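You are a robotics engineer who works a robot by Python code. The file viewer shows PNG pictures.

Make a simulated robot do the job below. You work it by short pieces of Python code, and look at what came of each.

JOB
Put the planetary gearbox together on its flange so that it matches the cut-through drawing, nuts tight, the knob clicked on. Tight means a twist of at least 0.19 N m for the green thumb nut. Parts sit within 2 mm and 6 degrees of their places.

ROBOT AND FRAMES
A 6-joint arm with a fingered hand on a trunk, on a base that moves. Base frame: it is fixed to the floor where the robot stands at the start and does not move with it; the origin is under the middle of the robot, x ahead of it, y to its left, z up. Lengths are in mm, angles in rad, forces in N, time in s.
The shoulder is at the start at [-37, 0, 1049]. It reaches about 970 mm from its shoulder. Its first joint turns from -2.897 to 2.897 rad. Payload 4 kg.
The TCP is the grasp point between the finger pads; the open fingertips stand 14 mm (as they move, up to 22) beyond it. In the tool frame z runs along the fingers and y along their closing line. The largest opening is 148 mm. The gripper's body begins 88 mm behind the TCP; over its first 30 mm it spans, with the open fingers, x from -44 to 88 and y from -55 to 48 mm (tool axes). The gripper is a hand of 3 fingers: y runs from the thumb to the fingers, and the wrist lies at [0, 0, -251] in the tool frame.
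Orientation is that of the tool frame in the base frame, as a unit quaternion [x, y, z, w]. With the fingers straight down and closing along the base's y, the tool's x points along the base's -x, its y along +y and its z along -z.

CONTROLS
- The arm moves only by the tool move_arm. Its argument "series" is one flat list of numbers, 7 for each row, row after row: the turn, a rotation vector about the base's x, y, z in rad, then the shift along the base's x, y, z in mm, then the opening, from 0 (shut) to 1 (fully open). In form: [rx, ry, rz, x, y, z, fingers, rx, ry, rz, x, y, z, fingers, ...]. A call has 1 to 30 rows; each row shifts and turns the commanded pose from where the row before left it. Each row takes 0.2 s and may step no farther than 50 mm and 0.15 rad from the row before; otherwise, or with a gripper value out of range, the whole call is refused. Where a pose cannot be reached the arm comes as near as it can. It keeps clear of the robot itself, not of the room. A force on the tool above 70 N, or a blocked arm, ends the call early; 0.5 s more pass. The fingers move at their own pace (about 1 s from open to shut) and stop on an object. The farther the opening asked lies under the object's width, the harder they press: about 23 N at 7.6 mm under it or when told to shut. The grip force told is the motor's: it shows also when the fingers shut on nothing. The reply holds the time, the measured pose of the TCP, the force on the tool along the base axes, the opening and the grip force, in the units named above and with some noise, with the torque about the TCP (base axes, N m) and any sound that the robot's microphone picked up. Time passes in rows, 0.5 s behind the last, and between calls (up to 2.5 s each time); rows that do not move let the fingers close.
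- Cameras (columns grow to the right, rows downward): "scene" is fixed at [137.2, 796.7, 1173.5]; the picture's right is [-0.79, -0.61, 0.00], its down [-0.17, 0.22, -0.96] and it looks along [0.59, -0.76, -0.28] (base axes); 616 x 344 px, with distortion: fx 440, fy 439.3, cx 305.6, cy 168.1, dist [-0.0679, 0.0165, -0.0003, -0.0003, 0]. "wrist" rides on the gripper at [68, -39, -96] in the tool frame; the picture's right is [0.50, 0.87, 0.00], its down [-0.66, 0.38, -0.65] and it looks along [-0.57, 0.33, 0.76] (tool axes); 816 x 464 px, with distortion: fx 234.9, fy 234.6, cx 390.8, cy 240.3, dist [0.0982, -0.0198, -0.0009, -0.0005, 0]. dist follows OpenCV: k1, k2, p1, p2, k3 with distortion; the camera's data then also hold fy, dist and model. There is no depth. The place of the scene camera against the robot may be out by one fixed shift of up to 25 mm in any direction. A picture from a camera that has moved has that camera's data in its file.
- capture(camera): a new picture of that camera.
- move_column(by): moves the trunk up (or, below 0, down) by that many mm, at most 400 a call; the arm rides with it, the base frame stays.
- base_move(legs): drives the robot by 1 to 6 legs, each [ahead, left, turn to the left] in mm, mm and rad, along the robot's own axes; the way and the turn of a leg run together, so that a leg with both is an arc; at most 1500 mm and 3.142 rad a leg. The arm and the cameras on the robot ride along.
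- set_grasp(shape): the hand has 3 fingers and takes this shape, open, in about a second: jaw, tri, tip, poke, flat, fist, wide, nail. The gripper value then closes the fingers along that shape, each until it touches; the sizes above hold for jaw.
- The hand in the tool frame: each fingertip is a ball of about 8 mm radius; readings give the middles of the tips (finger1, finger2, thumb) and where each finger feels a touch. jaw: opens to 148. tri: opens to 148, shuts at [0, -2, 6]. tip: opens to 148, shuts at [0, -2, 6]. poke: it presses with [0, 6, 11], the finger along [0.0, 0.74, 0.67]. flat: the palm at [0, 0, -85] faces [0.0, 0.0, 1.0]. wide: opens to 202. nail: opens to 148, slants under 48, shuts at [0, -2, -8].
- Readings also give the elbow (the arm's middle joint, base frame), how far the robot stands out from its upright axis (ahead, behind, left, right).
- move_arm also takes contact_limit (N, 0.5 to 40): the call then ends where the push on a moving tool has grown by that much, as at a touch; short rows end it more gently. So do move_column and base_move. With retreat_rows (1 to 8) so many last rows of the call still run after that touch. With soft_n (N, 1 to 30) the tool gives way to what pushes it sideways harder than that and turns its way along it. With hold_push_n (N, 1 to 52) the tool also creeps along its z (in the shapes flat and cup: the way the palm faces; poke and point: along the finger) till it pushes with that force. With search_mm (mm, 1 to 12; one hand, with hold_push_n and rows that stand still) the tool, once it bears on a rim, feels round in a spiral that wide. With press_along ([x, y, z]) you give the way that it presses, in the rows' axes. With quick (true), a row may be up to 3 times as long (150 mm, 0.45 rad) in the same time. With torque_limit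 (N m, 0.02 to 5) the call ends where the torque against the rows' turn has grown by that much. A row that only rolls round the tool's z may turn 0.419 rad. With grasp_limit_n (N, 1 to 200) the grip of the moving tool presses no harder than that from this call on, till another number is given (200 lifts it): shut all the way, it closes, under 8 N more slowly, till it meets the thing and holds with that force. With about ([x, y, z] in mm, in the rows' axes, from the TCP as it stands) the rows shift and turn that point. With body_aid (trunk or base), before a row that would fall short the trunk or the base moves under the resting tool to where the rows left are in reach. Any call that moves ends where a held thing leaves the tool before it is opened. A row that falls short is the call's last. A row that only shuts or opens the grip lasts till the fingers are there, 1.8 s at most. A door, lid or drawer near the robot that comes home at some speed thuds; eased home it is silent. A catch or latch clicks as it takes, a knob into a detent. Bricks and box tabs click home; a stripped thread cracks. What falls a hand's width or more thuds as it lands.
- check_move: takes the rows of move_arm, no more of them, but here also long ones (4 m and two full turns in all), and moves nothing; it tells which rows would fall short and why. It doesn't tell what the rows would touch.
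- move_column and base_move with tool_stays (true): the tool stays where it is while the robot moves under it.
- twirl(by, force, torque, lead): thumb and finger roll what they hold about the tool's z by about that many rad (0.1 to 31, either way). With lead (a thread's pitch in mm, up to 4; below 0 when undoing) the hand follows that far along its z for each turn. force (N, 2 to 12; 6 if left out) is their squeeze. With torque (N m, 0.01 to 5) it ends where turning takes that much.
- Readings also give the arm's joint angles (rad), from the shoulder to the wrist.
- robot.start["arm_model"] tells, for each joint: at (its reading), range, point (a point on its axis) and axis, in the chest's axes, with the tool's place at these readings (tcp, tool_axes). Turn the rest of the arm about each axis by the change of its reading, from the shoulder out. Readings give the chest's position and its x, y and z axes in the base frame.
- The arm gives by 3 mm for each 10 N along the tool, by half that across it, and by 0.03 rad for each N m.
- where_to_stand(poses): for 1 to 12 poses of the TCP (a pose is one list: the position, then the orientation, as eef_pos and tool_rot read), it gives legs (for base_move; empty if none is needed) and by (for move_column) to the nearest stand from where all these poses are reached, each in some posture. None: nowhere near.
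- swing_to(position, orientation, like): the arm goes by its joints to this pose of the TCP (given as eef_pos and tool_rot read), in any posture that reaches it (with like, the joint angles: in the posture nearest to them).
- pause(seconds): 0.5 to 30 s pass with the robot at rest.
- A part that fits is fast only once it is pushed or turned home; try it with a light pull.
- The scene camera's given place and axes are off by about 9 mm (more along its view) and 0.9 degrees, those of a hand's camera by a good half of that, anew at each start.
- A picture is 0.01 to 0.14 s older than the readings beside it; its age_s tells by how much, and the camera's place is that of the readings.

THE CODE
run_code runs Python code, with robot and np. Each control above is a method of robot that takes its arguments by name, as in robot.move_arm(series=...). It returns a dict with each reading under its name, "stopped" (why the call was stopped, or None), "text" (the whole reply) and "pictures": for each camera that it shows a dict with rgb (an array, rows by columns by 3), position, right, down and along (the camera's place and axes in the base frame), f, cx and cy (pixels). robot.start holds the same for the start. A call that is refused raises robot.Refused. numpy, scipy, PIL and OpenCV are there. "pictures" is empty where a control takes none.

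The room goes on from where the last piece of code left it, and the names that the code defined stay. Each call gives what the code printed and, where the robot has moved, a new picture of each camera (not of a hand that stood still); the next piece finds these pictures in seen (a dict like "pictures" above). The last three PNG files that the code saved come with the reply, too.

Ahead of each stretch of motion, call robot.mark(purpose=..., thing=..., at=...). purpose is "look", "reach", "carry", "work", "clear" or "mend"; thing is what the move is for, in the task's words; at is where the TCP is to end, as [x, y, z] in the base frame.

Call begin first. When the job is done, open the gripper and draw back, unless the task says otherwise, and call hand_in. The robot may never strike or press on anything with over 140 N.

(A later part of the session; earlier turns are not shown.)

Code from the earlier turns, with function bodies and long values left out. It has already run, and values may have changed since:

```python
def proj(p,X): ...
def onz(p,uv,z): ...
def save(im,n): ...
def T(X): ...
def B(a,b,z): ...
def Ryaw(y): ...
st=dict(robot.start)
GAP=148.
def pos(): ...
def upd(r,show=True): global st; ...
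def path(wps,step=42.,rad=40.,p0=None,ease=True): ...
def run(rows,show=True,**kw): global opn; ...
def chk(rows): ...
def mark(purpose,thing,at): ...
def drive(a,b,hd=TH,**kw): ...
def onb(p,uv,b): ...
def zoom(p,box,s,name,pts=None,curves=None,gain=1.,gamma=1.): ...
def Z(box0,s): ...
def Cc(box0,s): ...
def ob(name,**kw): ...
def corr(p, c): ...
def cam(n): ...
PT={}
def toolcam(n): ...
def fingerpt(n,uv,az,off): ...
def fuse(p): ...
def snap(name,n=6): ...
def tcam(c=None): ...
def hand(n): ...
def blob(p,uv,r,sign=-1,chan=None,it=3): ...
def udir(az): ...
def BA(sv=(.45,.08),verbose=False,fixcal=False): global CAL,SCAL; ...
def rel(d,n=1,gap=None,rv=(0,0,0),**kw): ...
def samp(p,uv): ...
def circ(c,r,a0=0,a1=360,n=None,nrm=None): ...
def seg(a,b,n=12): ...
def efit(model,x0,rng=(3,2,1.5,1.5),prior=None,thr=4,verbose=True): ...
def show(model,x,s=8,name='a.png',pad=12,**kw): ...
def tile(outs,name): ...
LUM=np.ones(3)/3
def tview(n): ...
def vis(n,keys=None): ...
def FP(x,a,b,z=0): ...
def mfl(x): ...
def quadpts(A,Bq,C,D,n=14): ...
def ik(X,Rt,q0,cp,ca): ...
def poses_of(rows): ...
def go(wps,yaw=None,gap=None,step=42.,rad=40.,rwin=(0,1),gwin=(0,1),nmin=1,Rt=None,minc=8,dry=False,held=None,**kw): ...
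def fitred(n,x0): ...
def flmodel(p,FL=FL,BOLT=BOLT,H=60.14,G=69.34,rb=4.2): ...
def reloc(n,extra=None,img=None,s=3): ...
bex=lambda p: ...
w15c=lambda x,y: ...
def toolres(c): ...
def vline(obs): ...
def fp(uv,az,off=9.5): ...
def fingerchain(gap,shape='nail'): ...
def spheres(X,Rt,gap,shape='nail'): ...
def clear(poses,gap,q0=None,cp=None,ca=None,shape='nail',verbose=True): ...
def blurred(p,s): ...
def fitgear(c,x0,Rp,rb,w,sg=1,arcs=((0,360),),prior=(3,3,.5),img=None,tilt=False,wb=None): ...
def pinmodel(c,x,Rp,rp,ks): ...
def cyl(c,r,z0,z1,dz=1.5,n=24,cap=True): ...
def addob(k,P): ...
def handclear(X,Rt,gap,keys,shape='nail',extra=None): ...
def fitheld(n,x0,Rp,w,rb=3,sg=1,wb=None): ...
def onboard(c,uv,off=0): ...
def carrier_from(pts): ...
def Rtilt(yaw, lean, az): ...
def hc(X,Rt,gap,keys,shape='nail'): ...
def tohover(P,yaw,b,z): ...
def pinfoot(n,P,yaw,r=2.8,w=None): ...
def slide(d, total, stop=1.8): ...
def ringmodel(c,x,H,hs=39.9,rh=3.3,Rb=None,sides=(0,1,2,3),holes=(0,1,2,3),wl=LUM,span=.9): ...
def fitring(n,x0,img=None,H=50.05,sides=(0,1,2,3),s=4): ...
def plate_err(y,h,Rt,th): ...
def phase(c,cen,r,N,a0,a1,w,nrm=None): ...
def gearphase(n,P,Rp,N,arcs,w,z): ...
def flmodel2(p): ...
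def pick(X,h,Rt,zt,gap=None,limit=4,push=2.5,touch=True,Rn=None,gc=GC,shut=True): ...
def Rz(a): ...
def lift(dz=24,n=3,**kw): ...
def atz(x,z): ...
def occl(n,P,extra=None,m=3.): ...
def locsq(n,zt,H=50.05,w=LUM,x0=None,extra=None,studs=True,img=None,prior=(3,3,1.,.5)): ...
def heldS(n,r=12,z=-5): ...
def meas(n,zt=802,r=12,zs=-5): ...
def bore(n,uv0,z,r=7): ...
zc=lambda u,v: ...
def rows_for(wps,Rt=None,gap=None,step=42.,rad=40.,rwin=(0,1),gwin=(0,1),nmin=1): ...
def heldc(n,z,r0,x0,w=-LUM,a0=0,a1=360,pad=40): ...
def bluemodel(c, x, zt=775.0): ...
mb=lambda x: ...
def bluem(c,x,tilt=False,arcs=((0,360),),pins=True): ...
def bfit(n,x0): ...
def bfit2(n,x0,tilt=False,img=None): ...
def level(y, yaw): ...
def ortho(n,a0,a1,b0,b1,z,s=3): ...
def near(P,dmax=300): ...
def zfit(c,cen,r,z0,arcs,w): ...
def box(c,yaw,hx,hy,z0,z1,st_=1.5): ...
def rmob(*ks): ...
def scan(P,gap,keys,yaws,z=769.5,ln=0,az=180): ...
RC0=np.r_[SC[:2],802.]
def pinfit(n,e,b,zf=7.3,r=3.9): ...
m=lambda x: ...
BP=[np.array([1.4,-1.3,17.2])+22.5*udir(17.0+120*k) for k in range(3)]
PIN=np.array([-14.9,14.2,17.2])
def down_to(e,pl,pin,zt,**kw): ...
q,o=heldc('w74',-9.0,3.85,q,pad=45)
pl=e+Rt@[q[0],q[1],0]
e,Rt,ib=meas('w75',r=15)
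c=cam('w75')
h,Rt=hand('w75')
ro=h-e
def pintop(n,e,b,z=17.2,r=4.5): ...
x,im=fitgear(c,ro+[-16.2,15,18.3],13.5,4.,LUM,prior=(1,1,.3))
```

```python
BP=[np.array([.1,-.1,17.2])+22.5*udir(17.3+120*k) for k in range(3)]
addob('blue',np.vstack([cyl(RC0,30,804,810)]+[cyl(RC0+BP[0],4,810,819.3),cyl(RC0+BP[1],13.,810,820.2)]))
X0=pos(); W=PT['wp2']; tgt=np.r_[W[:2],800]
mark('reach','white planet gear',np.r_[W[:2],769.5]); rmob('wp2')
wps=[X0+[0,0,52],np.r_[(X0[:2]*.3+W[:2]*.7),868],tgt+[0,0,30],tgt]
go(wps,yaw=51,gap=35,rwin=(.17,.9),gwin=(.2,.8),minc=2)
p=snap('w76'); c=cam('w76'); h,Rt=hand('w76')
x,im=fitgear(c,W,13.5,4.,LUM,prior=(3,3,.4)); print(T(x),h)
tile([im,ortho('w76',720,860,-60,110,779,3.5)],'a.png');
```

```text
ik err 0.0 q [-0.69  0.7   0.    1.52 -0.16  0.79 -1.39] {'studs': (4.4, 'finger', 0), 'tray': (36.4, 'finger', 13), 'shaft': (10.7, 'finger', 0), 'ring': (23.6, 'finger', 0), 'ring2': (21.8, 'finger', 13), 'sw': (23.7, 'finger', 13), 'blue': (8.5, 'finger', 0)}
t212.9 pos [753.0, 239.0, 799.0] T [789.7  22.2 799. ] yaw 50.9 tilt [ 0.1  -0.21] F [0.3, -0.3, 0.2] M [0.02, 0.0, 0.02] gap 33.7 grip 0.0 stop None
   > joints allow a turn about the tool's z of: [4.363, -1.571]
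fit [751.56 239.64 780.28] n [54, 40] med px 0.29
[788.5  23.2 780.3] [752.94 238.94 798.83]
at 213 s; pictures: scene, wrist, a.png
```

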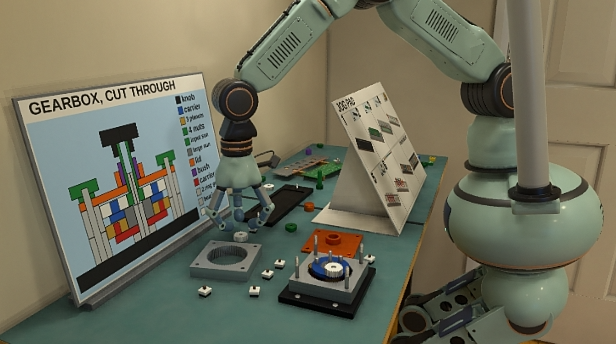

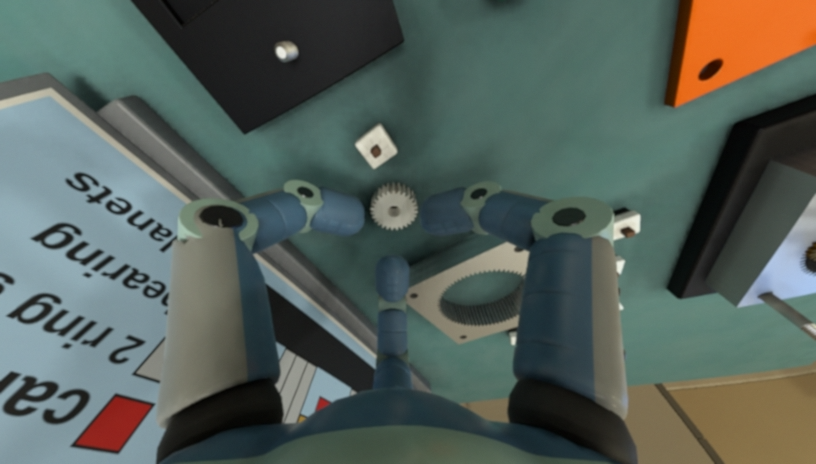

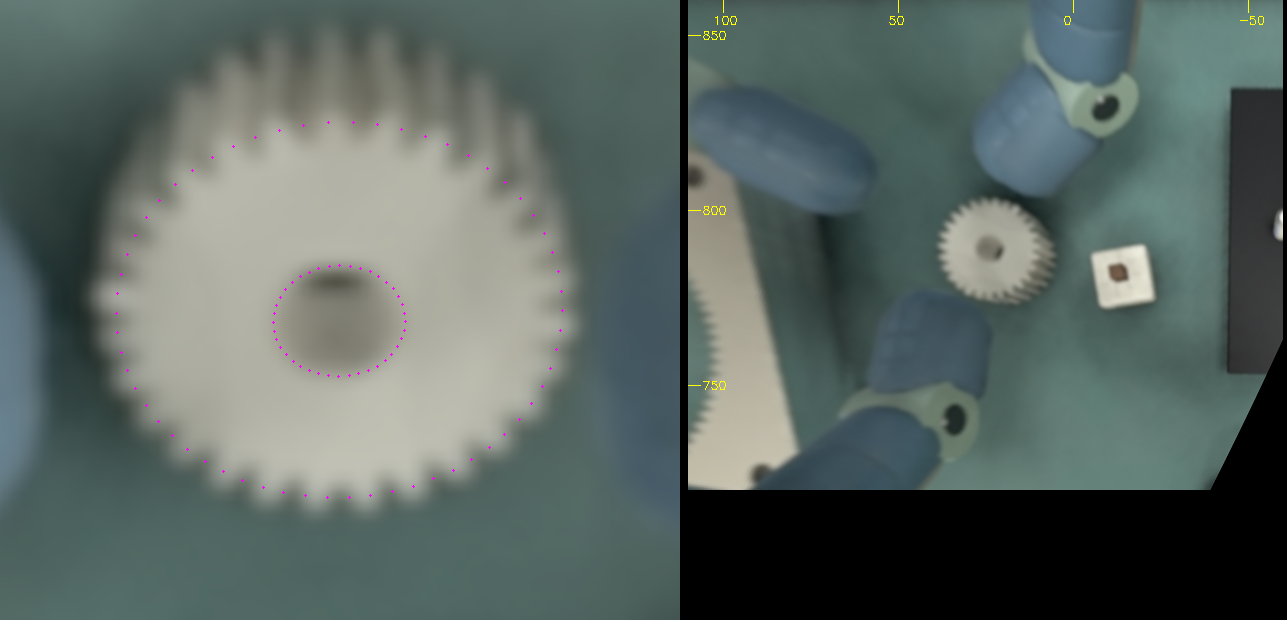

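```python
r=pick(x,h,Rt,769.7,gap=35)
p=snap('w77'); h,Rt=hand('w77')
q,o=heldc('w77',-9.6,3.9,[0,-.6],pad=35); save(o,'a.png'); print(np.mean(st['fingertips'],0))
```

```text
correct [-1.84  1.08] down -29.13325438562788 turn [0. 0. 0.]
t215.5 pos [750.9, 240.7, 769.6] T [788.2  24.4 769.6] yaw 50.9 tilt [ 0.1  -0.21] F [-0.2, 0.2, 0.4] M [0.01, -0.01, 0.0] gap 33.9 grip 0.0 stop stopped in row 9: the force on the tool changed by as much as was asked; the commanded pose now lies on the row's line, as far along as the tool got
   > touch: [-, [-16.3, 12.1, 0.1], -]
   > joints allow a turn about the tool's z of: [4.363, -1.571]
   > stopped in row 9: the force on the tool changed by as much as was asked; the commanded pose now lies on the row's line, as far along as the tool got
t216.9 pos [751.1, 240.6, 769.2] T [788.3  24.2 769.2] yaw 50.9 tilt [ 0.1  -0.21] F [-0.5, 0.5, 1.4] M [0.0, 0.03, -0.03] gap 23.8 grip 4.0 stop None
   > mean force: [0.47, -0.28, 1.48]
   > touch: [[11.5, 6.5, -6.6], [-13.5, 7.1, -6.9], [-0.5, -15.5, -6.8]]
   > joints allow a turn about the tool's z of: [4.363, -1.571]
[[15.6, 8.6, -8.3], [-17.2, 9.0, -9.9], [0.0, -19.6, -8.6]]
fit [-0.35 -0.45  3.83] n [40] med px 0.19
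[-0.53 -0.67 -8.93]
at 217 s; pictures: scene, wrist, a.png
```

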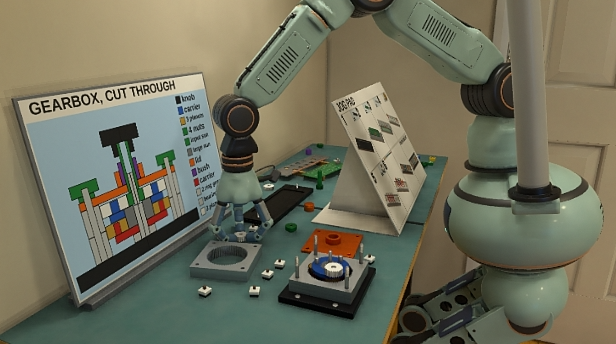

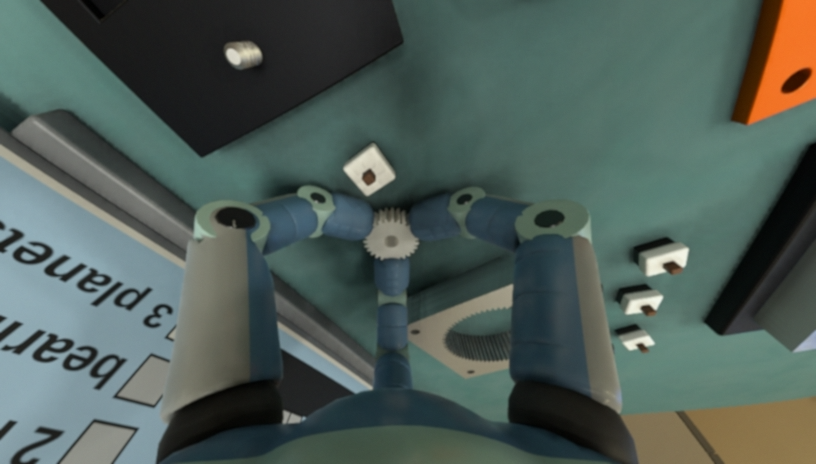

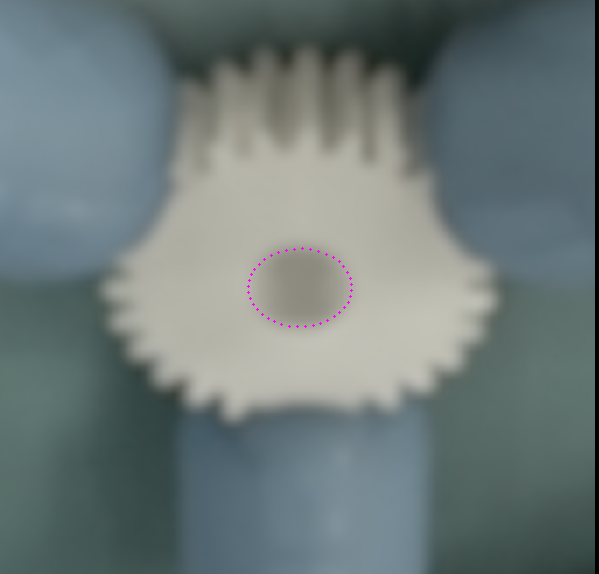

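```python
bq=np.array([-.5,-.5,0]); yw=-8; R_=Ryaw(yw); X0=pos(); PIN=BP[2].copy(); tgt=np.r_[(RC0+PIN-R_@bq)[:2],846]
print([handclear(np.r_[tgt[:2],z],R_,g,['studs','shaft','blue']) for z,g in ((818,24),(813,24),(815,33))])
mark('carry','white planet gear',np.r_[tgt[:2],813])
wps=[X0+[0,0,60],np.r_[(X0[:2]*.5+tgt[:2]*.5),878],tgt+[0,0,26],tgt]
go(wps,yaw=yw,rwin=(.15,.85),held=24,minc=4)
e,Rt,ib=meas('w78',r=15); q,o=heldc('w78',-9.2,3.9,bq,pad=45); pl=e+Rt@[q[0],q[1],0]; print('hand',e,'planet',pl,'pin',PIN, np.mean(st['fingertips'],0))
xq,o2=pinfit('w78',e,PIN,zf=8.2); tile([ib,o2],'a.png'); save(o,'b.png')
```

```text
[{'studs': 4.8, 'shaft': 6.9, 'blue': 2.8}, {'studs': 4.8, 'shaft': 6.9, 'blue': 0.1}, {'studs': 4.7, 'shaft': 9.2, 'blue': 0.3}]
ik err 0.0 q [-1.14  0.52  0.    1.85 -0.25  0.71  0.18] {'studs': (14.0, 'finger', 12), 'tray': (29.1, 'finger', 0), 'shaft': (15.4, 'finger', 12), 'ring': (43.0, 'finger', 12), 'ring2': (12.2, 'finger', 0), 'sw': (8.3, 'finger', 0), 'blue': (26.5, 'finger', 12)}
t219.9 pos [503.7, 252.8, 845.1] T [553.9 104.2 845.1] yaw -8.1 tilt [ 0.11 -0.01] F [0.9, 0.4, -0.2] M [0.01, 0.02, 0.01] gap 23.0 grip 4.1 stop None
   > touch: [[9.8, 5.9, -7.9], [-12.0, 6.3, -7.4], [0.9, -13.4, -8.8]]
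   > joints allow a turn about the tool's z of: [2.793, -3.142]
fit [509.39 275.39 802.85  16.13] n [13, 9, 40, 18] med px 0.10
fit [-0.69 -0.21  3.95] n [40] med px 0.02
hand [ -5.12 -23.16  42.39] planet [ -4.47 -23.47  42.39] pin [ -4.85 -22.05  17.2 ] [-0.1  -0.23 -8.73]
fit [ -4.77 -21.73] n [20] med px 0.03
at 220 s; pictures: scene, wrist, a.png, b.png
```

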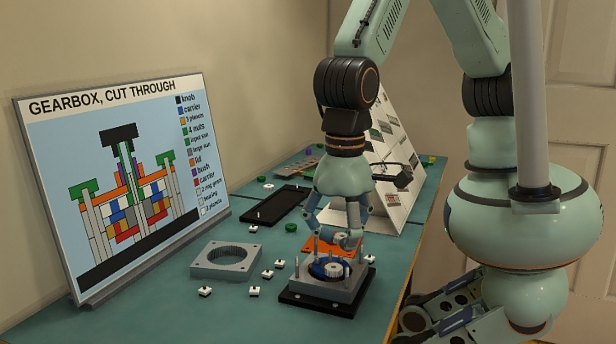

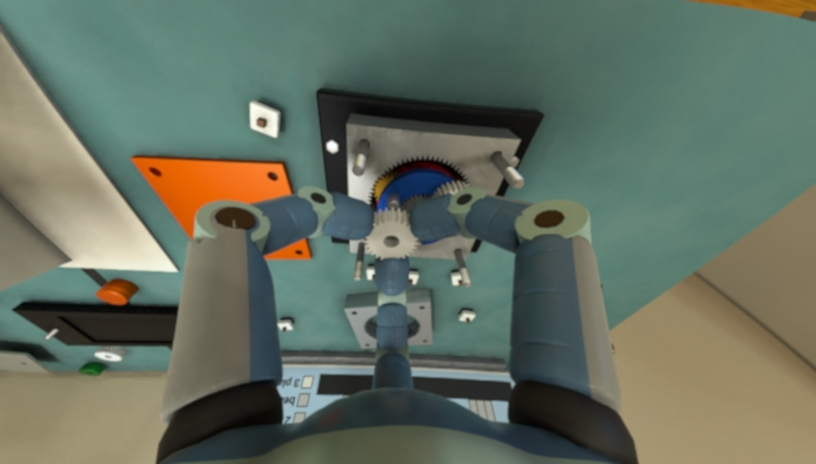

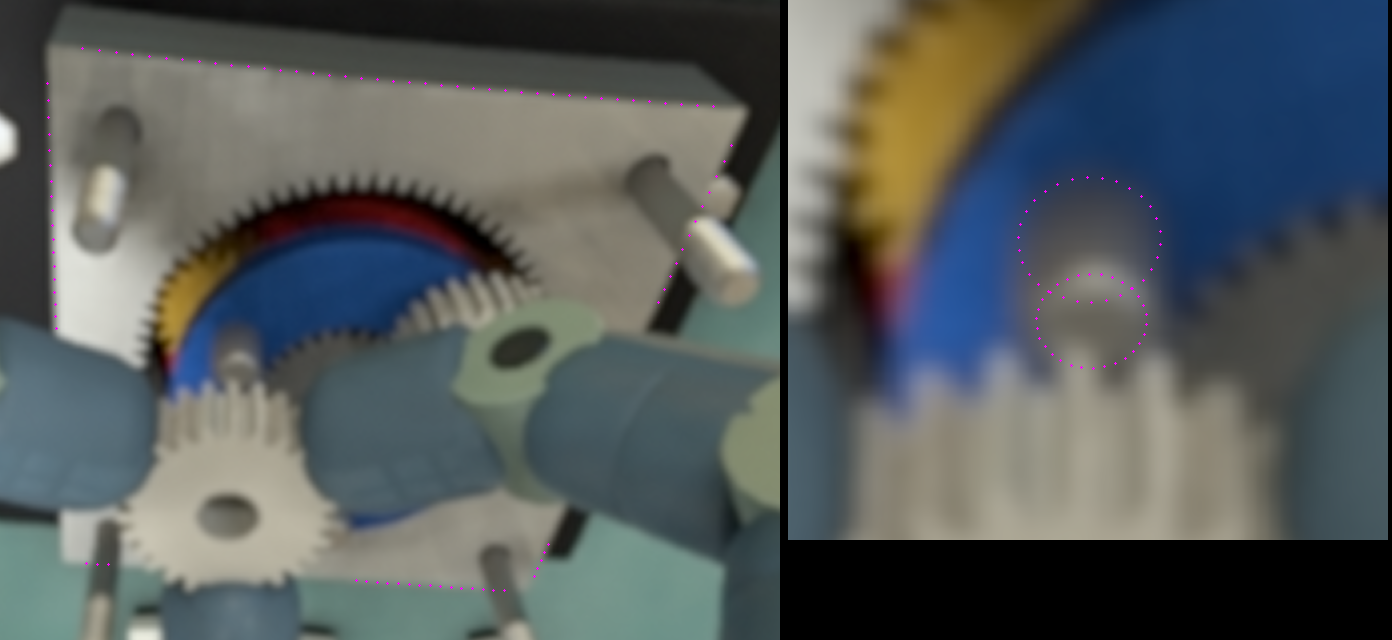

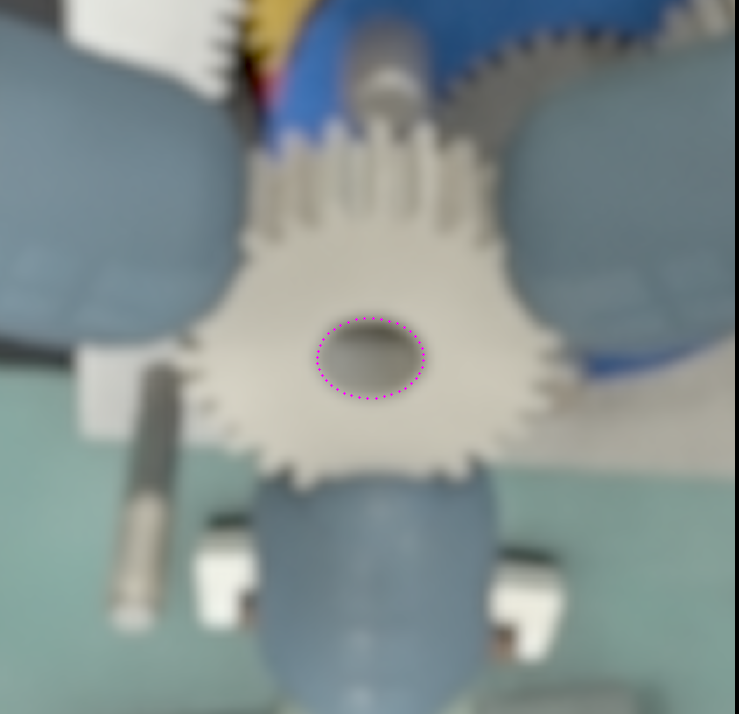

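```python
PIN=np.array([-4.8,-21.8,17.2])
down_to(e,pl,PIN,20.)
e,Rt,ib=meas('w79',r=15); q,o=heldc('w79',-9.2,3.9,q,pad=45); pl=e+Rt@[q[0],q[1],0]; d=PIN[:2]-pl[:2]; print('hand',e,'planet',pl,'corr',d)
if np.linalg.norm(d)<1.6 and not st['stopped']:
    run([[0,0,0,*(d*.9),-1.,0]]+[[0,0,0,0,0,-1.2,0]]*3+[[0,0,0,0,0,-1.3,0]]*3,contact_limit=1.8)
    e,Rt,ib=meas('w80',r=15); q,o=heldc('w80',-9.2,3.9,q,pad=45); pl=e+Rt@[q[0],q[1],0]; print('hand',e,'planet',pl,'err',pl[:2]-PIN[:2])
tile([ib,o],'a.png');
```

```text
shift [-0.33  1.67] dz -22.391446208984917
t221.2 pos [503.2, 252.6, 822.4] T [553.3 104.1 822.4] yaw -8.1 tilt [-0.01 -0.11] F [0.3, 1.0, -0.6] M [-0.02, 0.0, 0.0] gap 23.0 grip 4.3 stop None
   > touch: [[9.9, 6.7, -7.7], [-11.9, 5.9, -8.6], [0.2, -12.9, -9.2]]
   > joints allow a turn about the tool's z of: [2.793, -3.142]
fit [508.92 274.62 802.51  16.14] n [20, 9, 40, 21] med px 0.10
fit [-0.68 -0.22  3.95] n [40] med px 0.01
hand [ -5.06 -21.85  20.45] planet [ -4.42 -22.16  20.45] corr [-0.38  0.36]
t223.0 pos [504.7, 255.4, 812.5] T [555.5 106.4 812.5] yaw -8.1 tilt [0. 0.] F [-0.3, 0.3, 1.3] M [0.01, 0.01, 0.01] gap 21.6 grip 4.5 stop None
   > touch: [[9.7, 7.3, -6.3], [-12.6, 5.1, -6.4], [1.1, -13.5, -5.8]]
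   > joints allow a turn about the tool's z of: [2.793, -3.142]
fit [509.41 275.19 801.79  16.07] n [21, 11, 40, 21] med px 0.10
fit [-0.64 -0.64  3.93] n [40] med px 0.08
hand [ -4.72 -20.41  11.7 ] planet [ -4.18 -21.13  11.7 ] err [0.62 0.67]
at 223 s; pictures: scene, wrist, a.png
```

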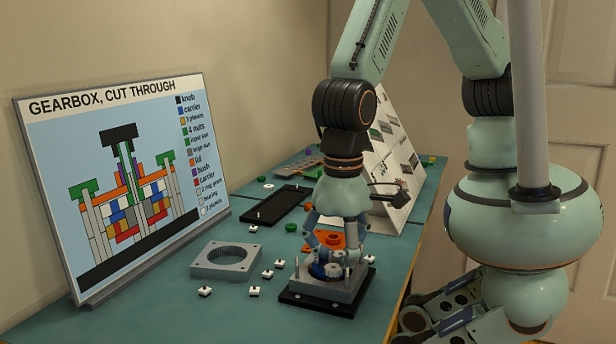

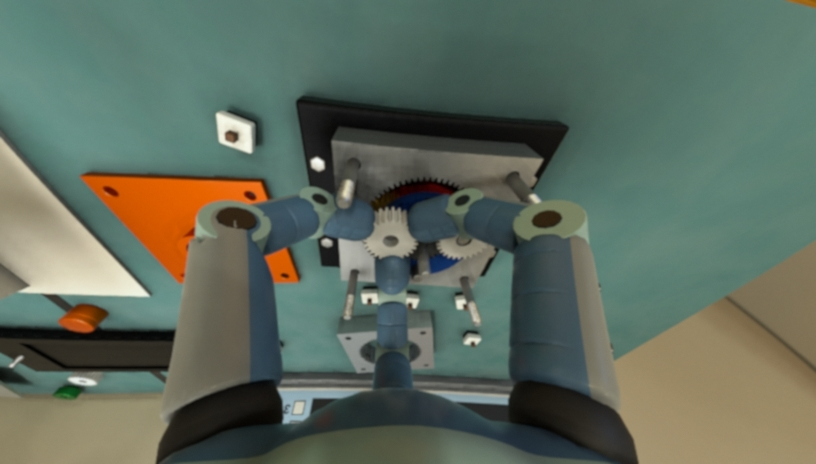

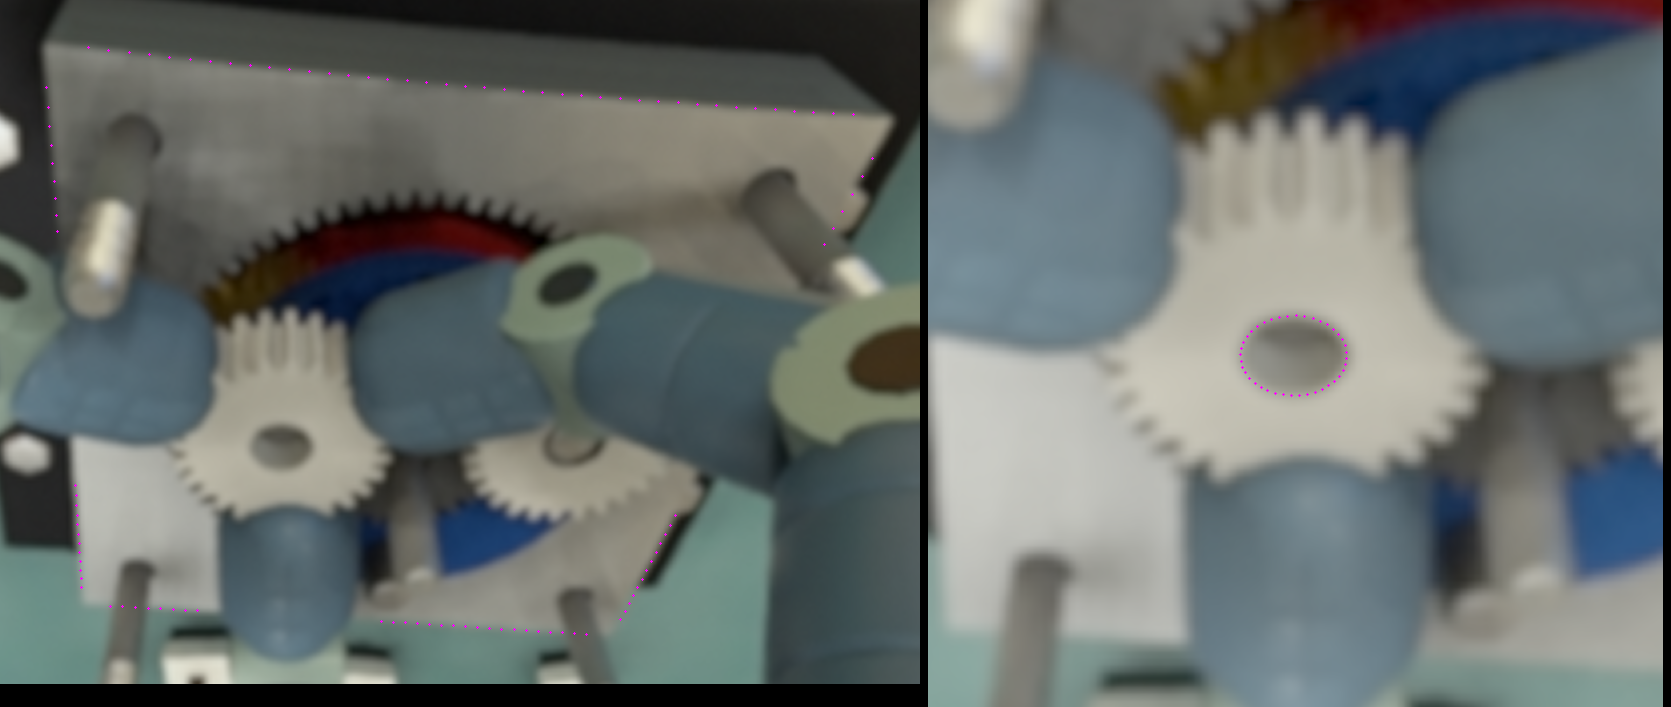

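```python
mark('clear','white planet gear',pos()+[0,0,4.5])
run([[0,0,0,0,0,1,31/GAP],[0,0,0,0,0,3.5,31/GAP]])
e,Rt,ib=meas('w81',r=15); c=cam('w81'); h,Rt=hand('w81'); ro=h-e
x,im=fitgear(c,ro+[-4.8,-21.8,18.3],13.5,4.,LUM,prior=(1,1,.3)); print(x-ro)
zoom(c,(340,170,510,300),8,'a.png',gamma=.8,pts=proj(c,[ro+BP[k] for k in range(3)]));
```

```text
t223.8 pos [503.6, 254.6, 818.3] T [554.3 105.9 818.3] yaw -8.1 tilt [0. 0.] F [0.3, -0.4, 0.0] M [-0.03, 0.02, -0.02] gap 27.9 grip 0.0 stop None
   > joints allow a turn about the tool's z of: [2.793, -3.142]
fit [508.91 275.48 802.17  16.11] n [20, 11, 40, 21] med px 0.10
fit [503.46 253.43 820.14] n [49, 38] med px 0.20
[ -5.45 -22.05  17.97]
at 224 s; pictures: scene, wrist, a.png
```

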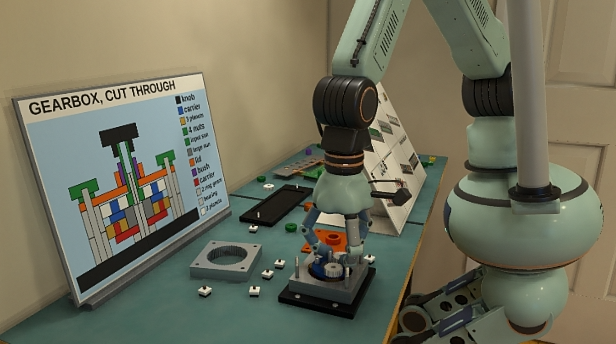

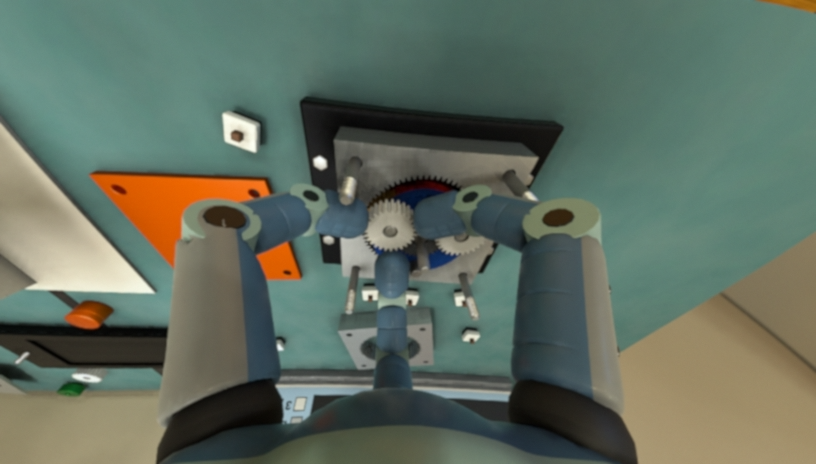

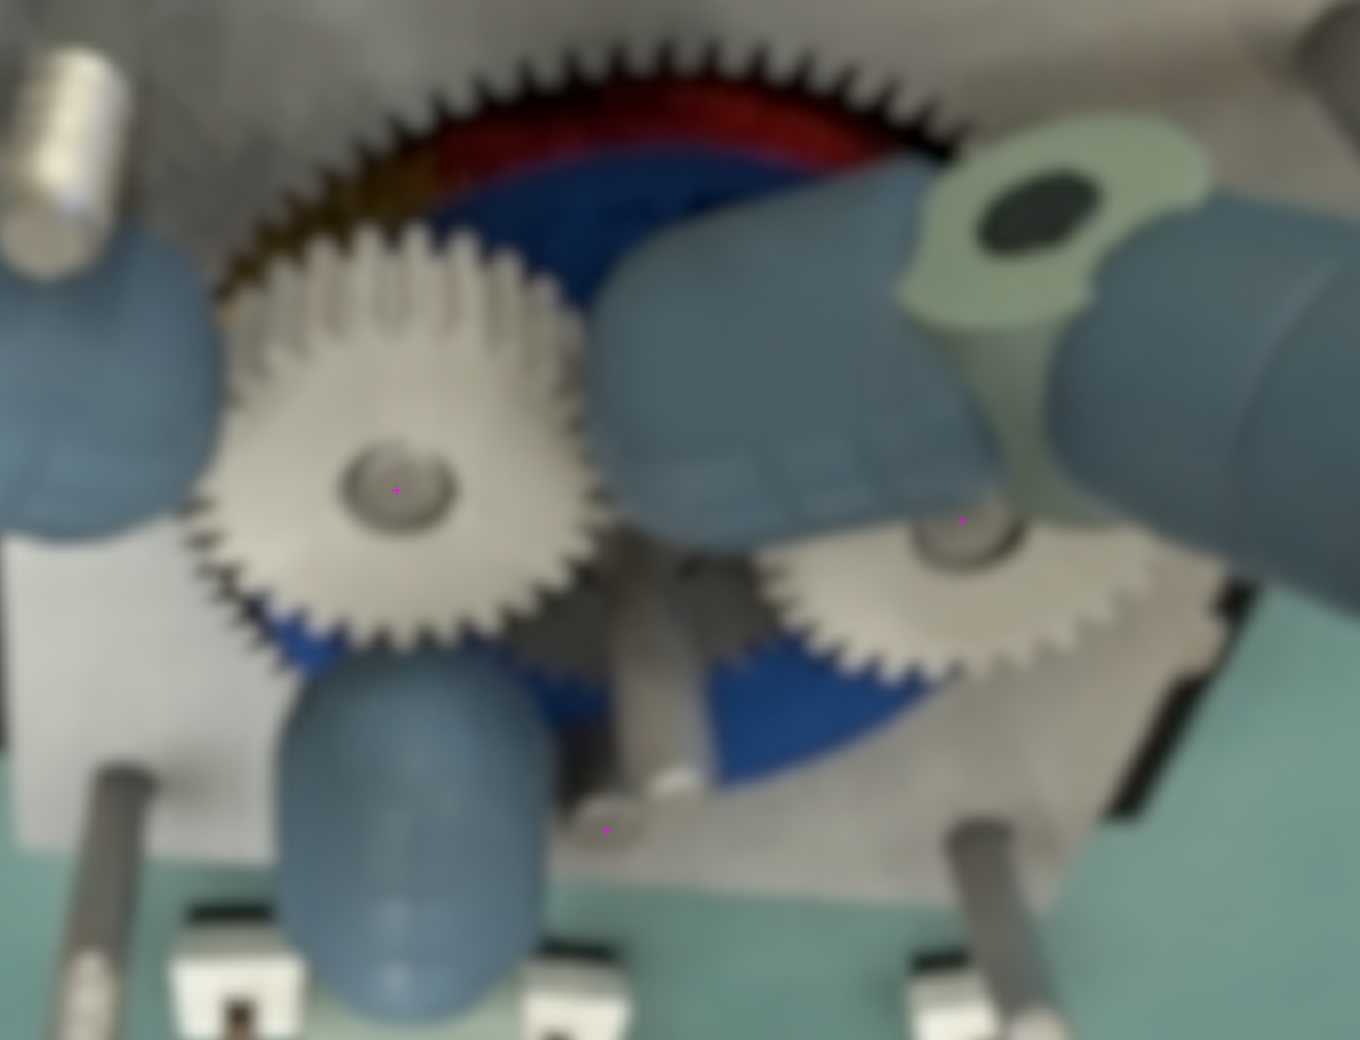

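```python
addob('blue',np.vstack([cyl(RC0,30,804,810)]+[cyl(RC0+BP[1],13.,810,820.2),cyl(RC0+BP[2],13.,810,820.2)]))
X0=pos(); W=PT['wp3']; tgt=np.r_[W[:2],800]
mark('reach','white planet gear',np.r_[W[:2],769.5]); rmob('wp3')
wps=[X0+[0,0,55],B(700,40,880),B(800,-90,880),B(862,-240,850),tgt+[0,0,25],tgt]
go(wps,yaw=-19,gap=35,rwin=(.12,.9),gwin=(.2,.8),minc=2)
p=snap('w82'); c=cam('w82'); h,Rt=hand('w82')
x,im=fitgear(c,W,13.5,4.,LUM,prior=(3,3,.4)); print(T(x),h)
tile([im,ortho('w82',790,960,-360,-160,779,3.5)],'a.png');
```

```text
ik err 0.0 q [-0.15  0.58  0.    1.7  -0.04  0.69 -0.78] {'drawing': (35.0, 'finger', 10), 'wall': (9.6, 'finger', 15), 'studs': (4.8, 'finger', 0), 'tray': (26.9, 'finger', 16), 'shaft': (7.7, 'finger', 0), 'ring': (29.0, 'finger', 0), 'nutC': (36.6, 'finger', 16), 'blue': (12.5, 'finger', 0)}
t227.6 pos [908.2, -13.2, 800.1] T [ 869.4 -263.   800.1] yaw -19.1 tilt [0.02 0.11] F [-0.2, 0.4, -0.2] M [0.01, 0.01, -0.01] gap 33.8 grip 0.1 stop None
   > joints allow a turn about the tool's z of: [3.665, -2.094]
fit [905.26 -11.32 783.96] n [52, 30] med px 0.38
[ 867.1 -260.4  784. ] [908.24 -13.27 799.81]
at 228 s; pictures: scene, wrist, a.png
```

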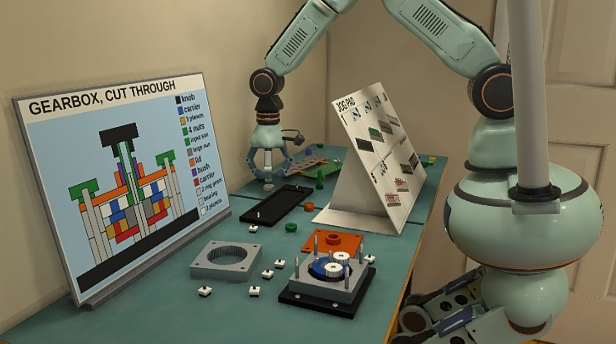

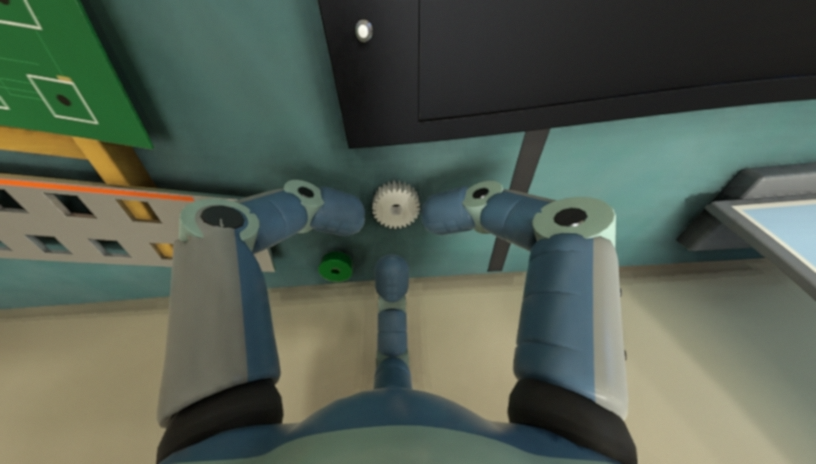

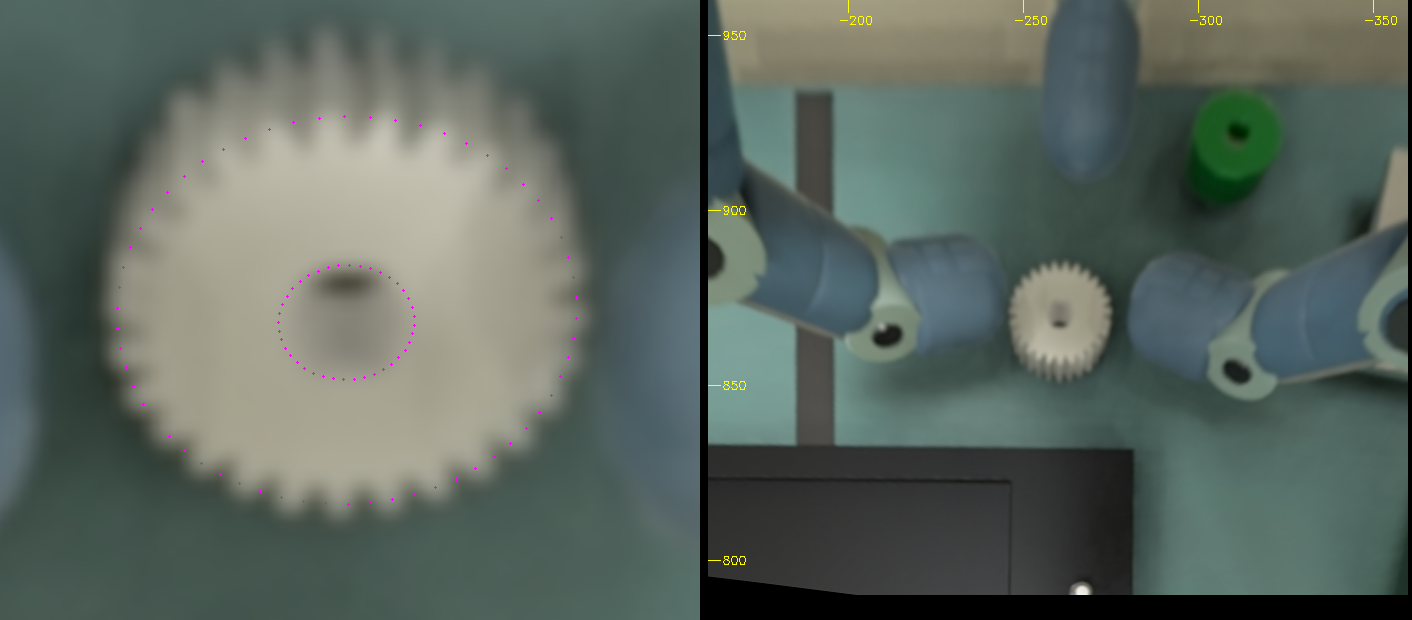

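```python
x=onz(c,proj(c,x),779.6)[0]; print(T(x))
r=pick(x,h,Rt,769.7,gap=35)
p=snap('w83'); h,Rt=hand('w83')
q,o=heldc('w83',-9.6,3.9,[0,-.6],pad=35); save(o,'a.png'); print(np.mean(st['fingertips'],0))
```

```text
[ 870.  -260.5  779.6]
correct [0.04 3.19] down -30.109933627648502 turn [0. 0. 0.]
t230.3 pos [908.1, -7.3, 769.6] T [ 870.9 -257.3  769.6] yaw -19.1 tilt [0.13 0.09] F [-0.2, -1.1, 1.4] M [0.02, 0.0, 0.01] gap 34.8 grip 0.0 stop stopped in row 9: the force on the tool changed by as much as was asked; the commanded pose now lies on the row's line, as far along as the tool got
   > touch: [[19.1, 8.3, 0.2], -, -]
   > joints allow a turn about the tool's z of: [3.665, -2.094]
   > stopped in row 9: the force on the tool changed by as much as was asked; the commanded pose now lies on the row's line, as far along as the tool got
t231.8 pos [908.1, -8.0, 768.5] T [ 870.7 -258.   768.5] yaw -19.1 tilt [0.13 0.09] F [0.3, -0.7, 2.6] M [-0.04, 0.02, 0.0] gap 24.1 grip 3.8 stop None
   > mean force: [-0.01, -0.01, 1.09]
   > touch: [[11.9, 7.5, -7.3], [-12.0, 6.5, -8.0], [0.7, -16.4, -6.5]]
   > joints allow a turn about the tool's z of: [3.665, -2.094]
[[15.9, 8.4, -8.0], [-16.4, 9.7, -9.4], [0.0, -20.2, -9.6]]
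fit [ 0.55 -1.04  2.85] n [38] med px 0.25
[-0.17 -0.7  -9.  ]
at 232 s; pictures: scene, wrist, a.png
```

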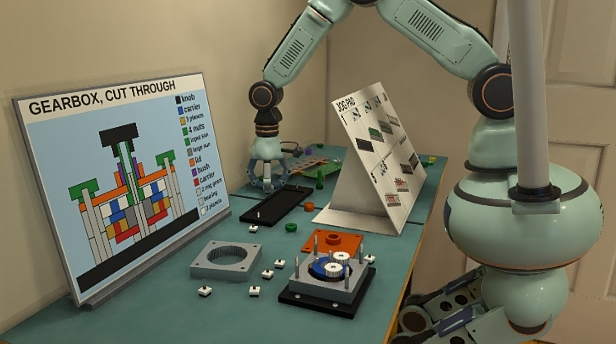

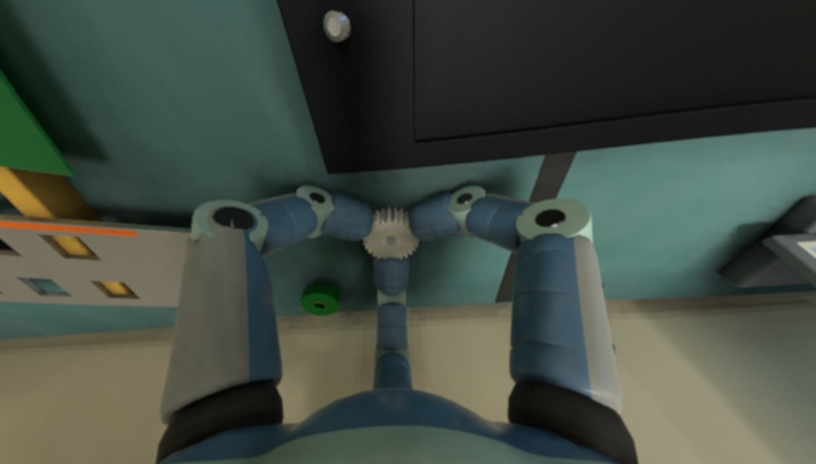

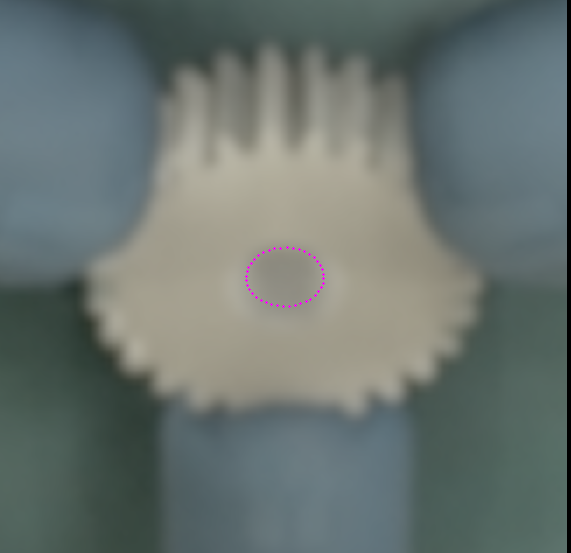

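```python
bq=np.array([-.3,-.6,0]); yw=-12.7; R_=Ryaw(yw); X0=pos(); PIN=BP[0].copy(); tgt=np.r_[(RC0+PIN-R_@bq)[:2],827]
print([handclear(np.r_[tgt[:2],z],R_,g,['studs','shaft','blue']) for z,g in ((820,24),(816,24),(818,33))])
mark('carry','white planet gear',np.r_[tgt[:2],816])
wps=[X0+[0,0,55],B(850,-220,860),B(790,-80,880),B(660,70,882),tgt+[0,0,40],tgt]
go(wps,yaw=yw,rwin=(.15,.85),held=24,minc=4)
e,Rt,ib=meas('w84',r=15); q,o=heldc('w84',-9.2,3.9,bq,pad=45); pl=e+Rt@[q[0],q[1],0]; print('hand',e,'planet',pl,'pin',PIN, np.mean(st['fingertips'],0))
c=cam('w84'); ro=hand('w84')[0]-e
tile([zoom(c,(320,140,460,290),6,None,gamma=.8,pts=proj(c,[ro+BP[k] for k in range(3)])),o],'a.png');
```

```text
[{'studs': 21.9, 'shaft': 8.7, 'blue': 3.1}, {'studs': 21.9, 'shaft': 8.7, 'blue': 0.2}, {'studs': 21.9, 'shaft': 11.0, 'blue': 0.5}]
ik err 0.0 q [-1.1   0.61  0.    1.73 -0.24  0.73  0.2 ] {'card': (49.6, 'cam', 6), 'drawing': (44.3, 'finger', 5), 'wall': (12.2, 'finger', 0), 'studs': (21.9, 'finger', 15), 'tray': (16.1, 'finger', 0), 'shaft': (8.7, 'finger', 15), 'ring': (24.0, 'finger', 15), 'nutC': (30.6, 'finger', 0), 'blue': (8.7, 'finger', 15)}
t235.4 pos [533.7, 281.9, 826.6] T [590.7 123.9 826.6] yaw -12.9 tilt [-0.13 -0.1 ] F [0.9, -0.3, 0.3] M [-0.02, 0.01, 0.01] gap 23.3 grip 3.5 stop None
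   > touch: [[11.5, 5.6, -8.8], [-10.7, 5.4, -9.4], [-0.1, -12.6, -9.0]]
   > joints allow a turn about the tool's z of: [2.793, -3.142]
fit [510.05 275.4  802.63  16.1 ] n [22, 40, 22] med px 0.09
fit [-0.13 -0.55  3.99] n [40] med px 0.10
hand [23.52  5.78 24.14] planet [23.52  5.22 24.14] pin [21.58  6.59 17.2 ] [ 0.03 -0.47 -8.9 ]
at 235 s; pictures: scene, wrist, a.png
```

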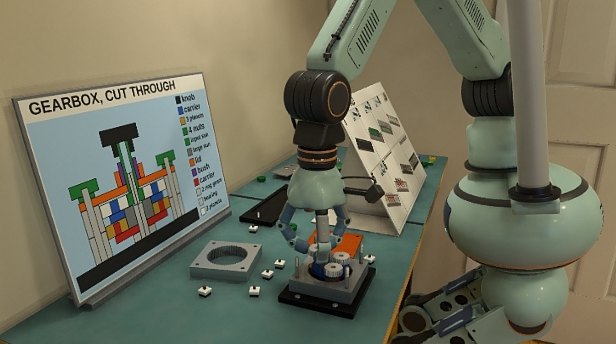

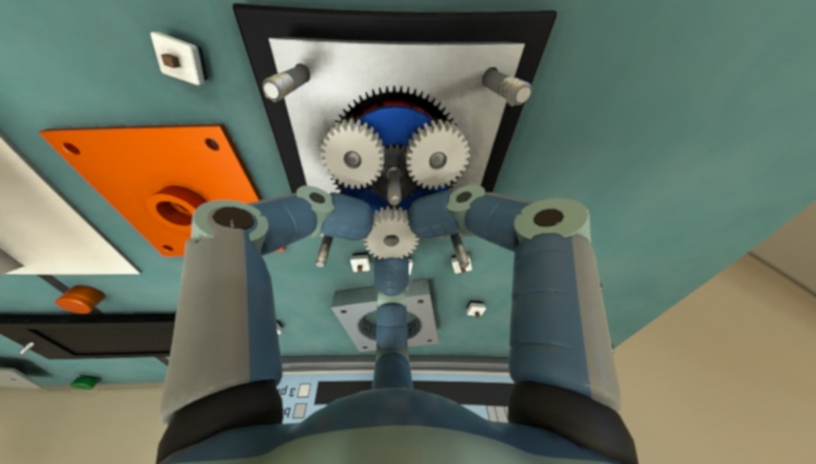

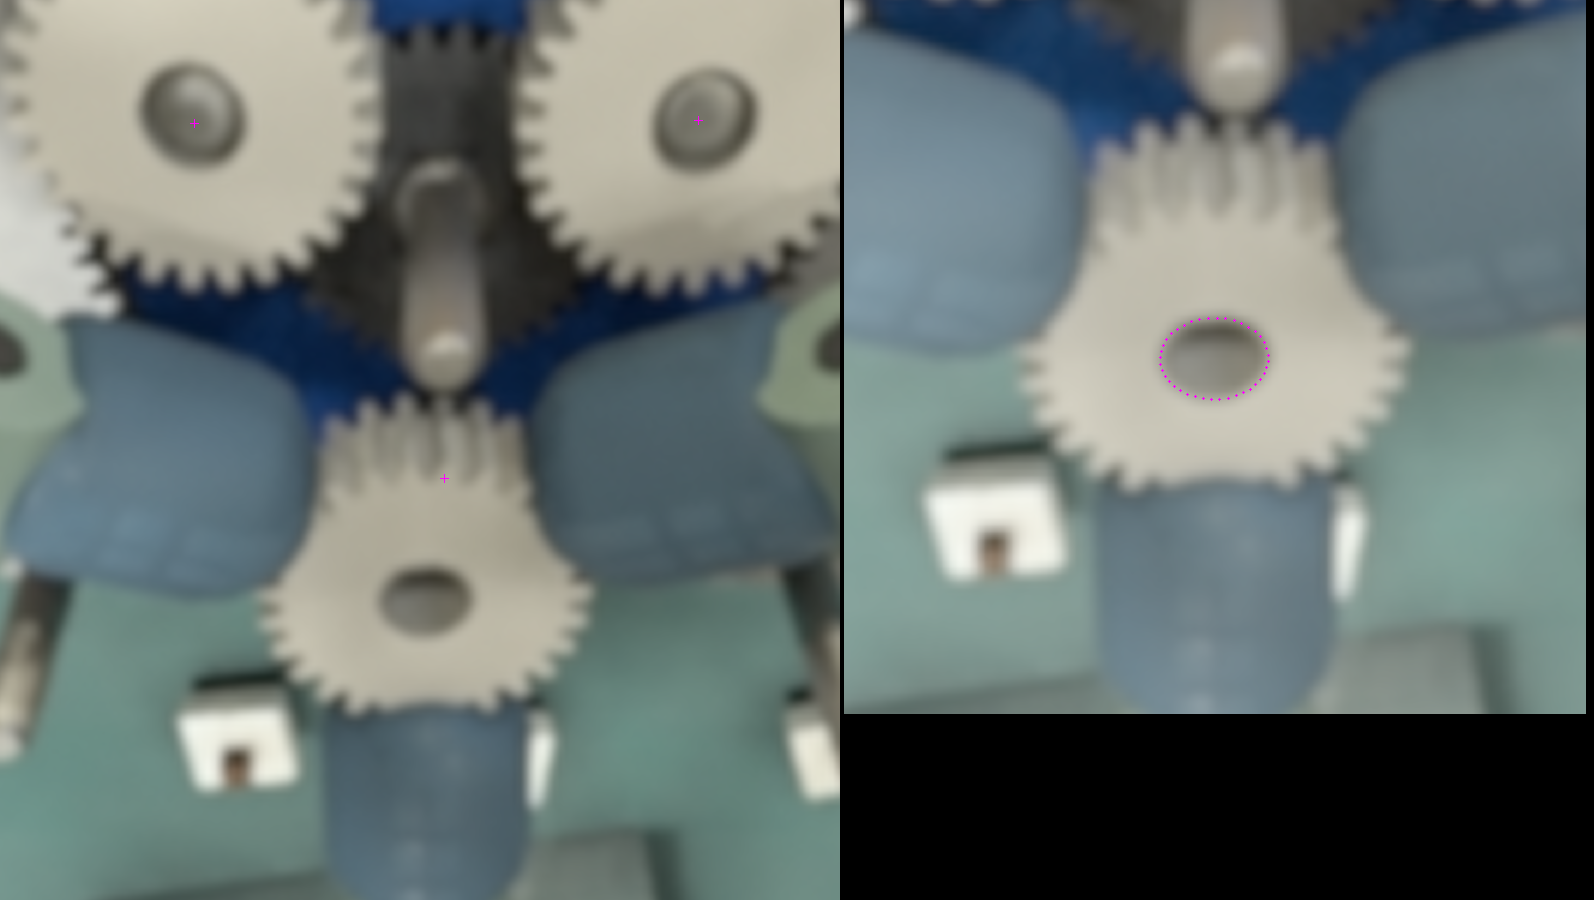

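```python
def third(n,e):
    c=cam(n); ro=hand(n)[0]-e; ps=[]
    for k in (1,2):
        m=lambda x:[(c,circ([ro[0]+x[0],ro[1]+x[1],ro[2]+18.2],x[2],n=40),LUM)]
        ps.append(efit(m,[*BP[k][:2],4.1],rng=(3,2,1.5),prior=(3,3,.2))[:2])
    mid=(ps[0]+ps[1])/2; u=ps[1]-ps[0]; L=np.linalg.norm(u); nrm=np.array([-u[1],u[0]])/L
    print('spacing',L,'centre',mid+nrm*11.25); return np.r_[mid+nrm*33.75,17.2]
P3=third('w84',e); print(P3)
PIN=(P3+BP[0])/2; d=PIN[:2]-pl[:2]; print(d)
run([[0,0,0,*(d*.75),-2.2,0],[0,0,0,*(d*.25),-1.8,0]],contact_limit=2.)
e,Rt,ib=meas('w85',r=15); q,o=heldc('w85',-9.2,3.9,q,pad=45); pl=e+Rt@[q[0],q[1],0]; P3=third('w85',e); print('hand',e,'planet',pl,'pin',P3)
```

```text
fit [-16.77  15.31   4.02] n [40] med px 0.09
fit [ -5.81 -22.18   4.01] n [40] med px 0.08
spacing 39.062251362777495 centre [-0.49 -0.28]
[21.1   6.04 17.2 ]
[-2.18  1.09]
t236.3 pos [529.4, 283.4, 822.5] T [587.  126.5 822.5] yaw -12.7 tilt [-0.11  0.01] F [-0.1, -0.8, -0.1] M [-0.01, 0.0, 0.02] gap 24.1 grip 3.8 stop None
   > touch: [[11.1, 5.8, -9.4], [-11.9, 5.2, -8.7], [0.1, -14.1, -9.4]]
   > joints allow a turn about the tool's z of: [2.793, -3.142]
fit [508.24 275.84 802.46  16.13] n [18, 40, 20] med px 0.10
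fit [-0.99 -0.55  3.95] n [40] med px 0.11
fit [-16.79  15.3    4.01] n [40] med px 0.07
fit [ -5.79 -22.22   3.99] n [40] med px 0.09
spacing 39.098378443939616 centre [-0.49 -0.29]
hand [20.7   6.92 20.43] planet [21.55  6.17 20.43] pin [21.1   6.03 17.2 ]
at 236 s; pictures: scene, wrist
```

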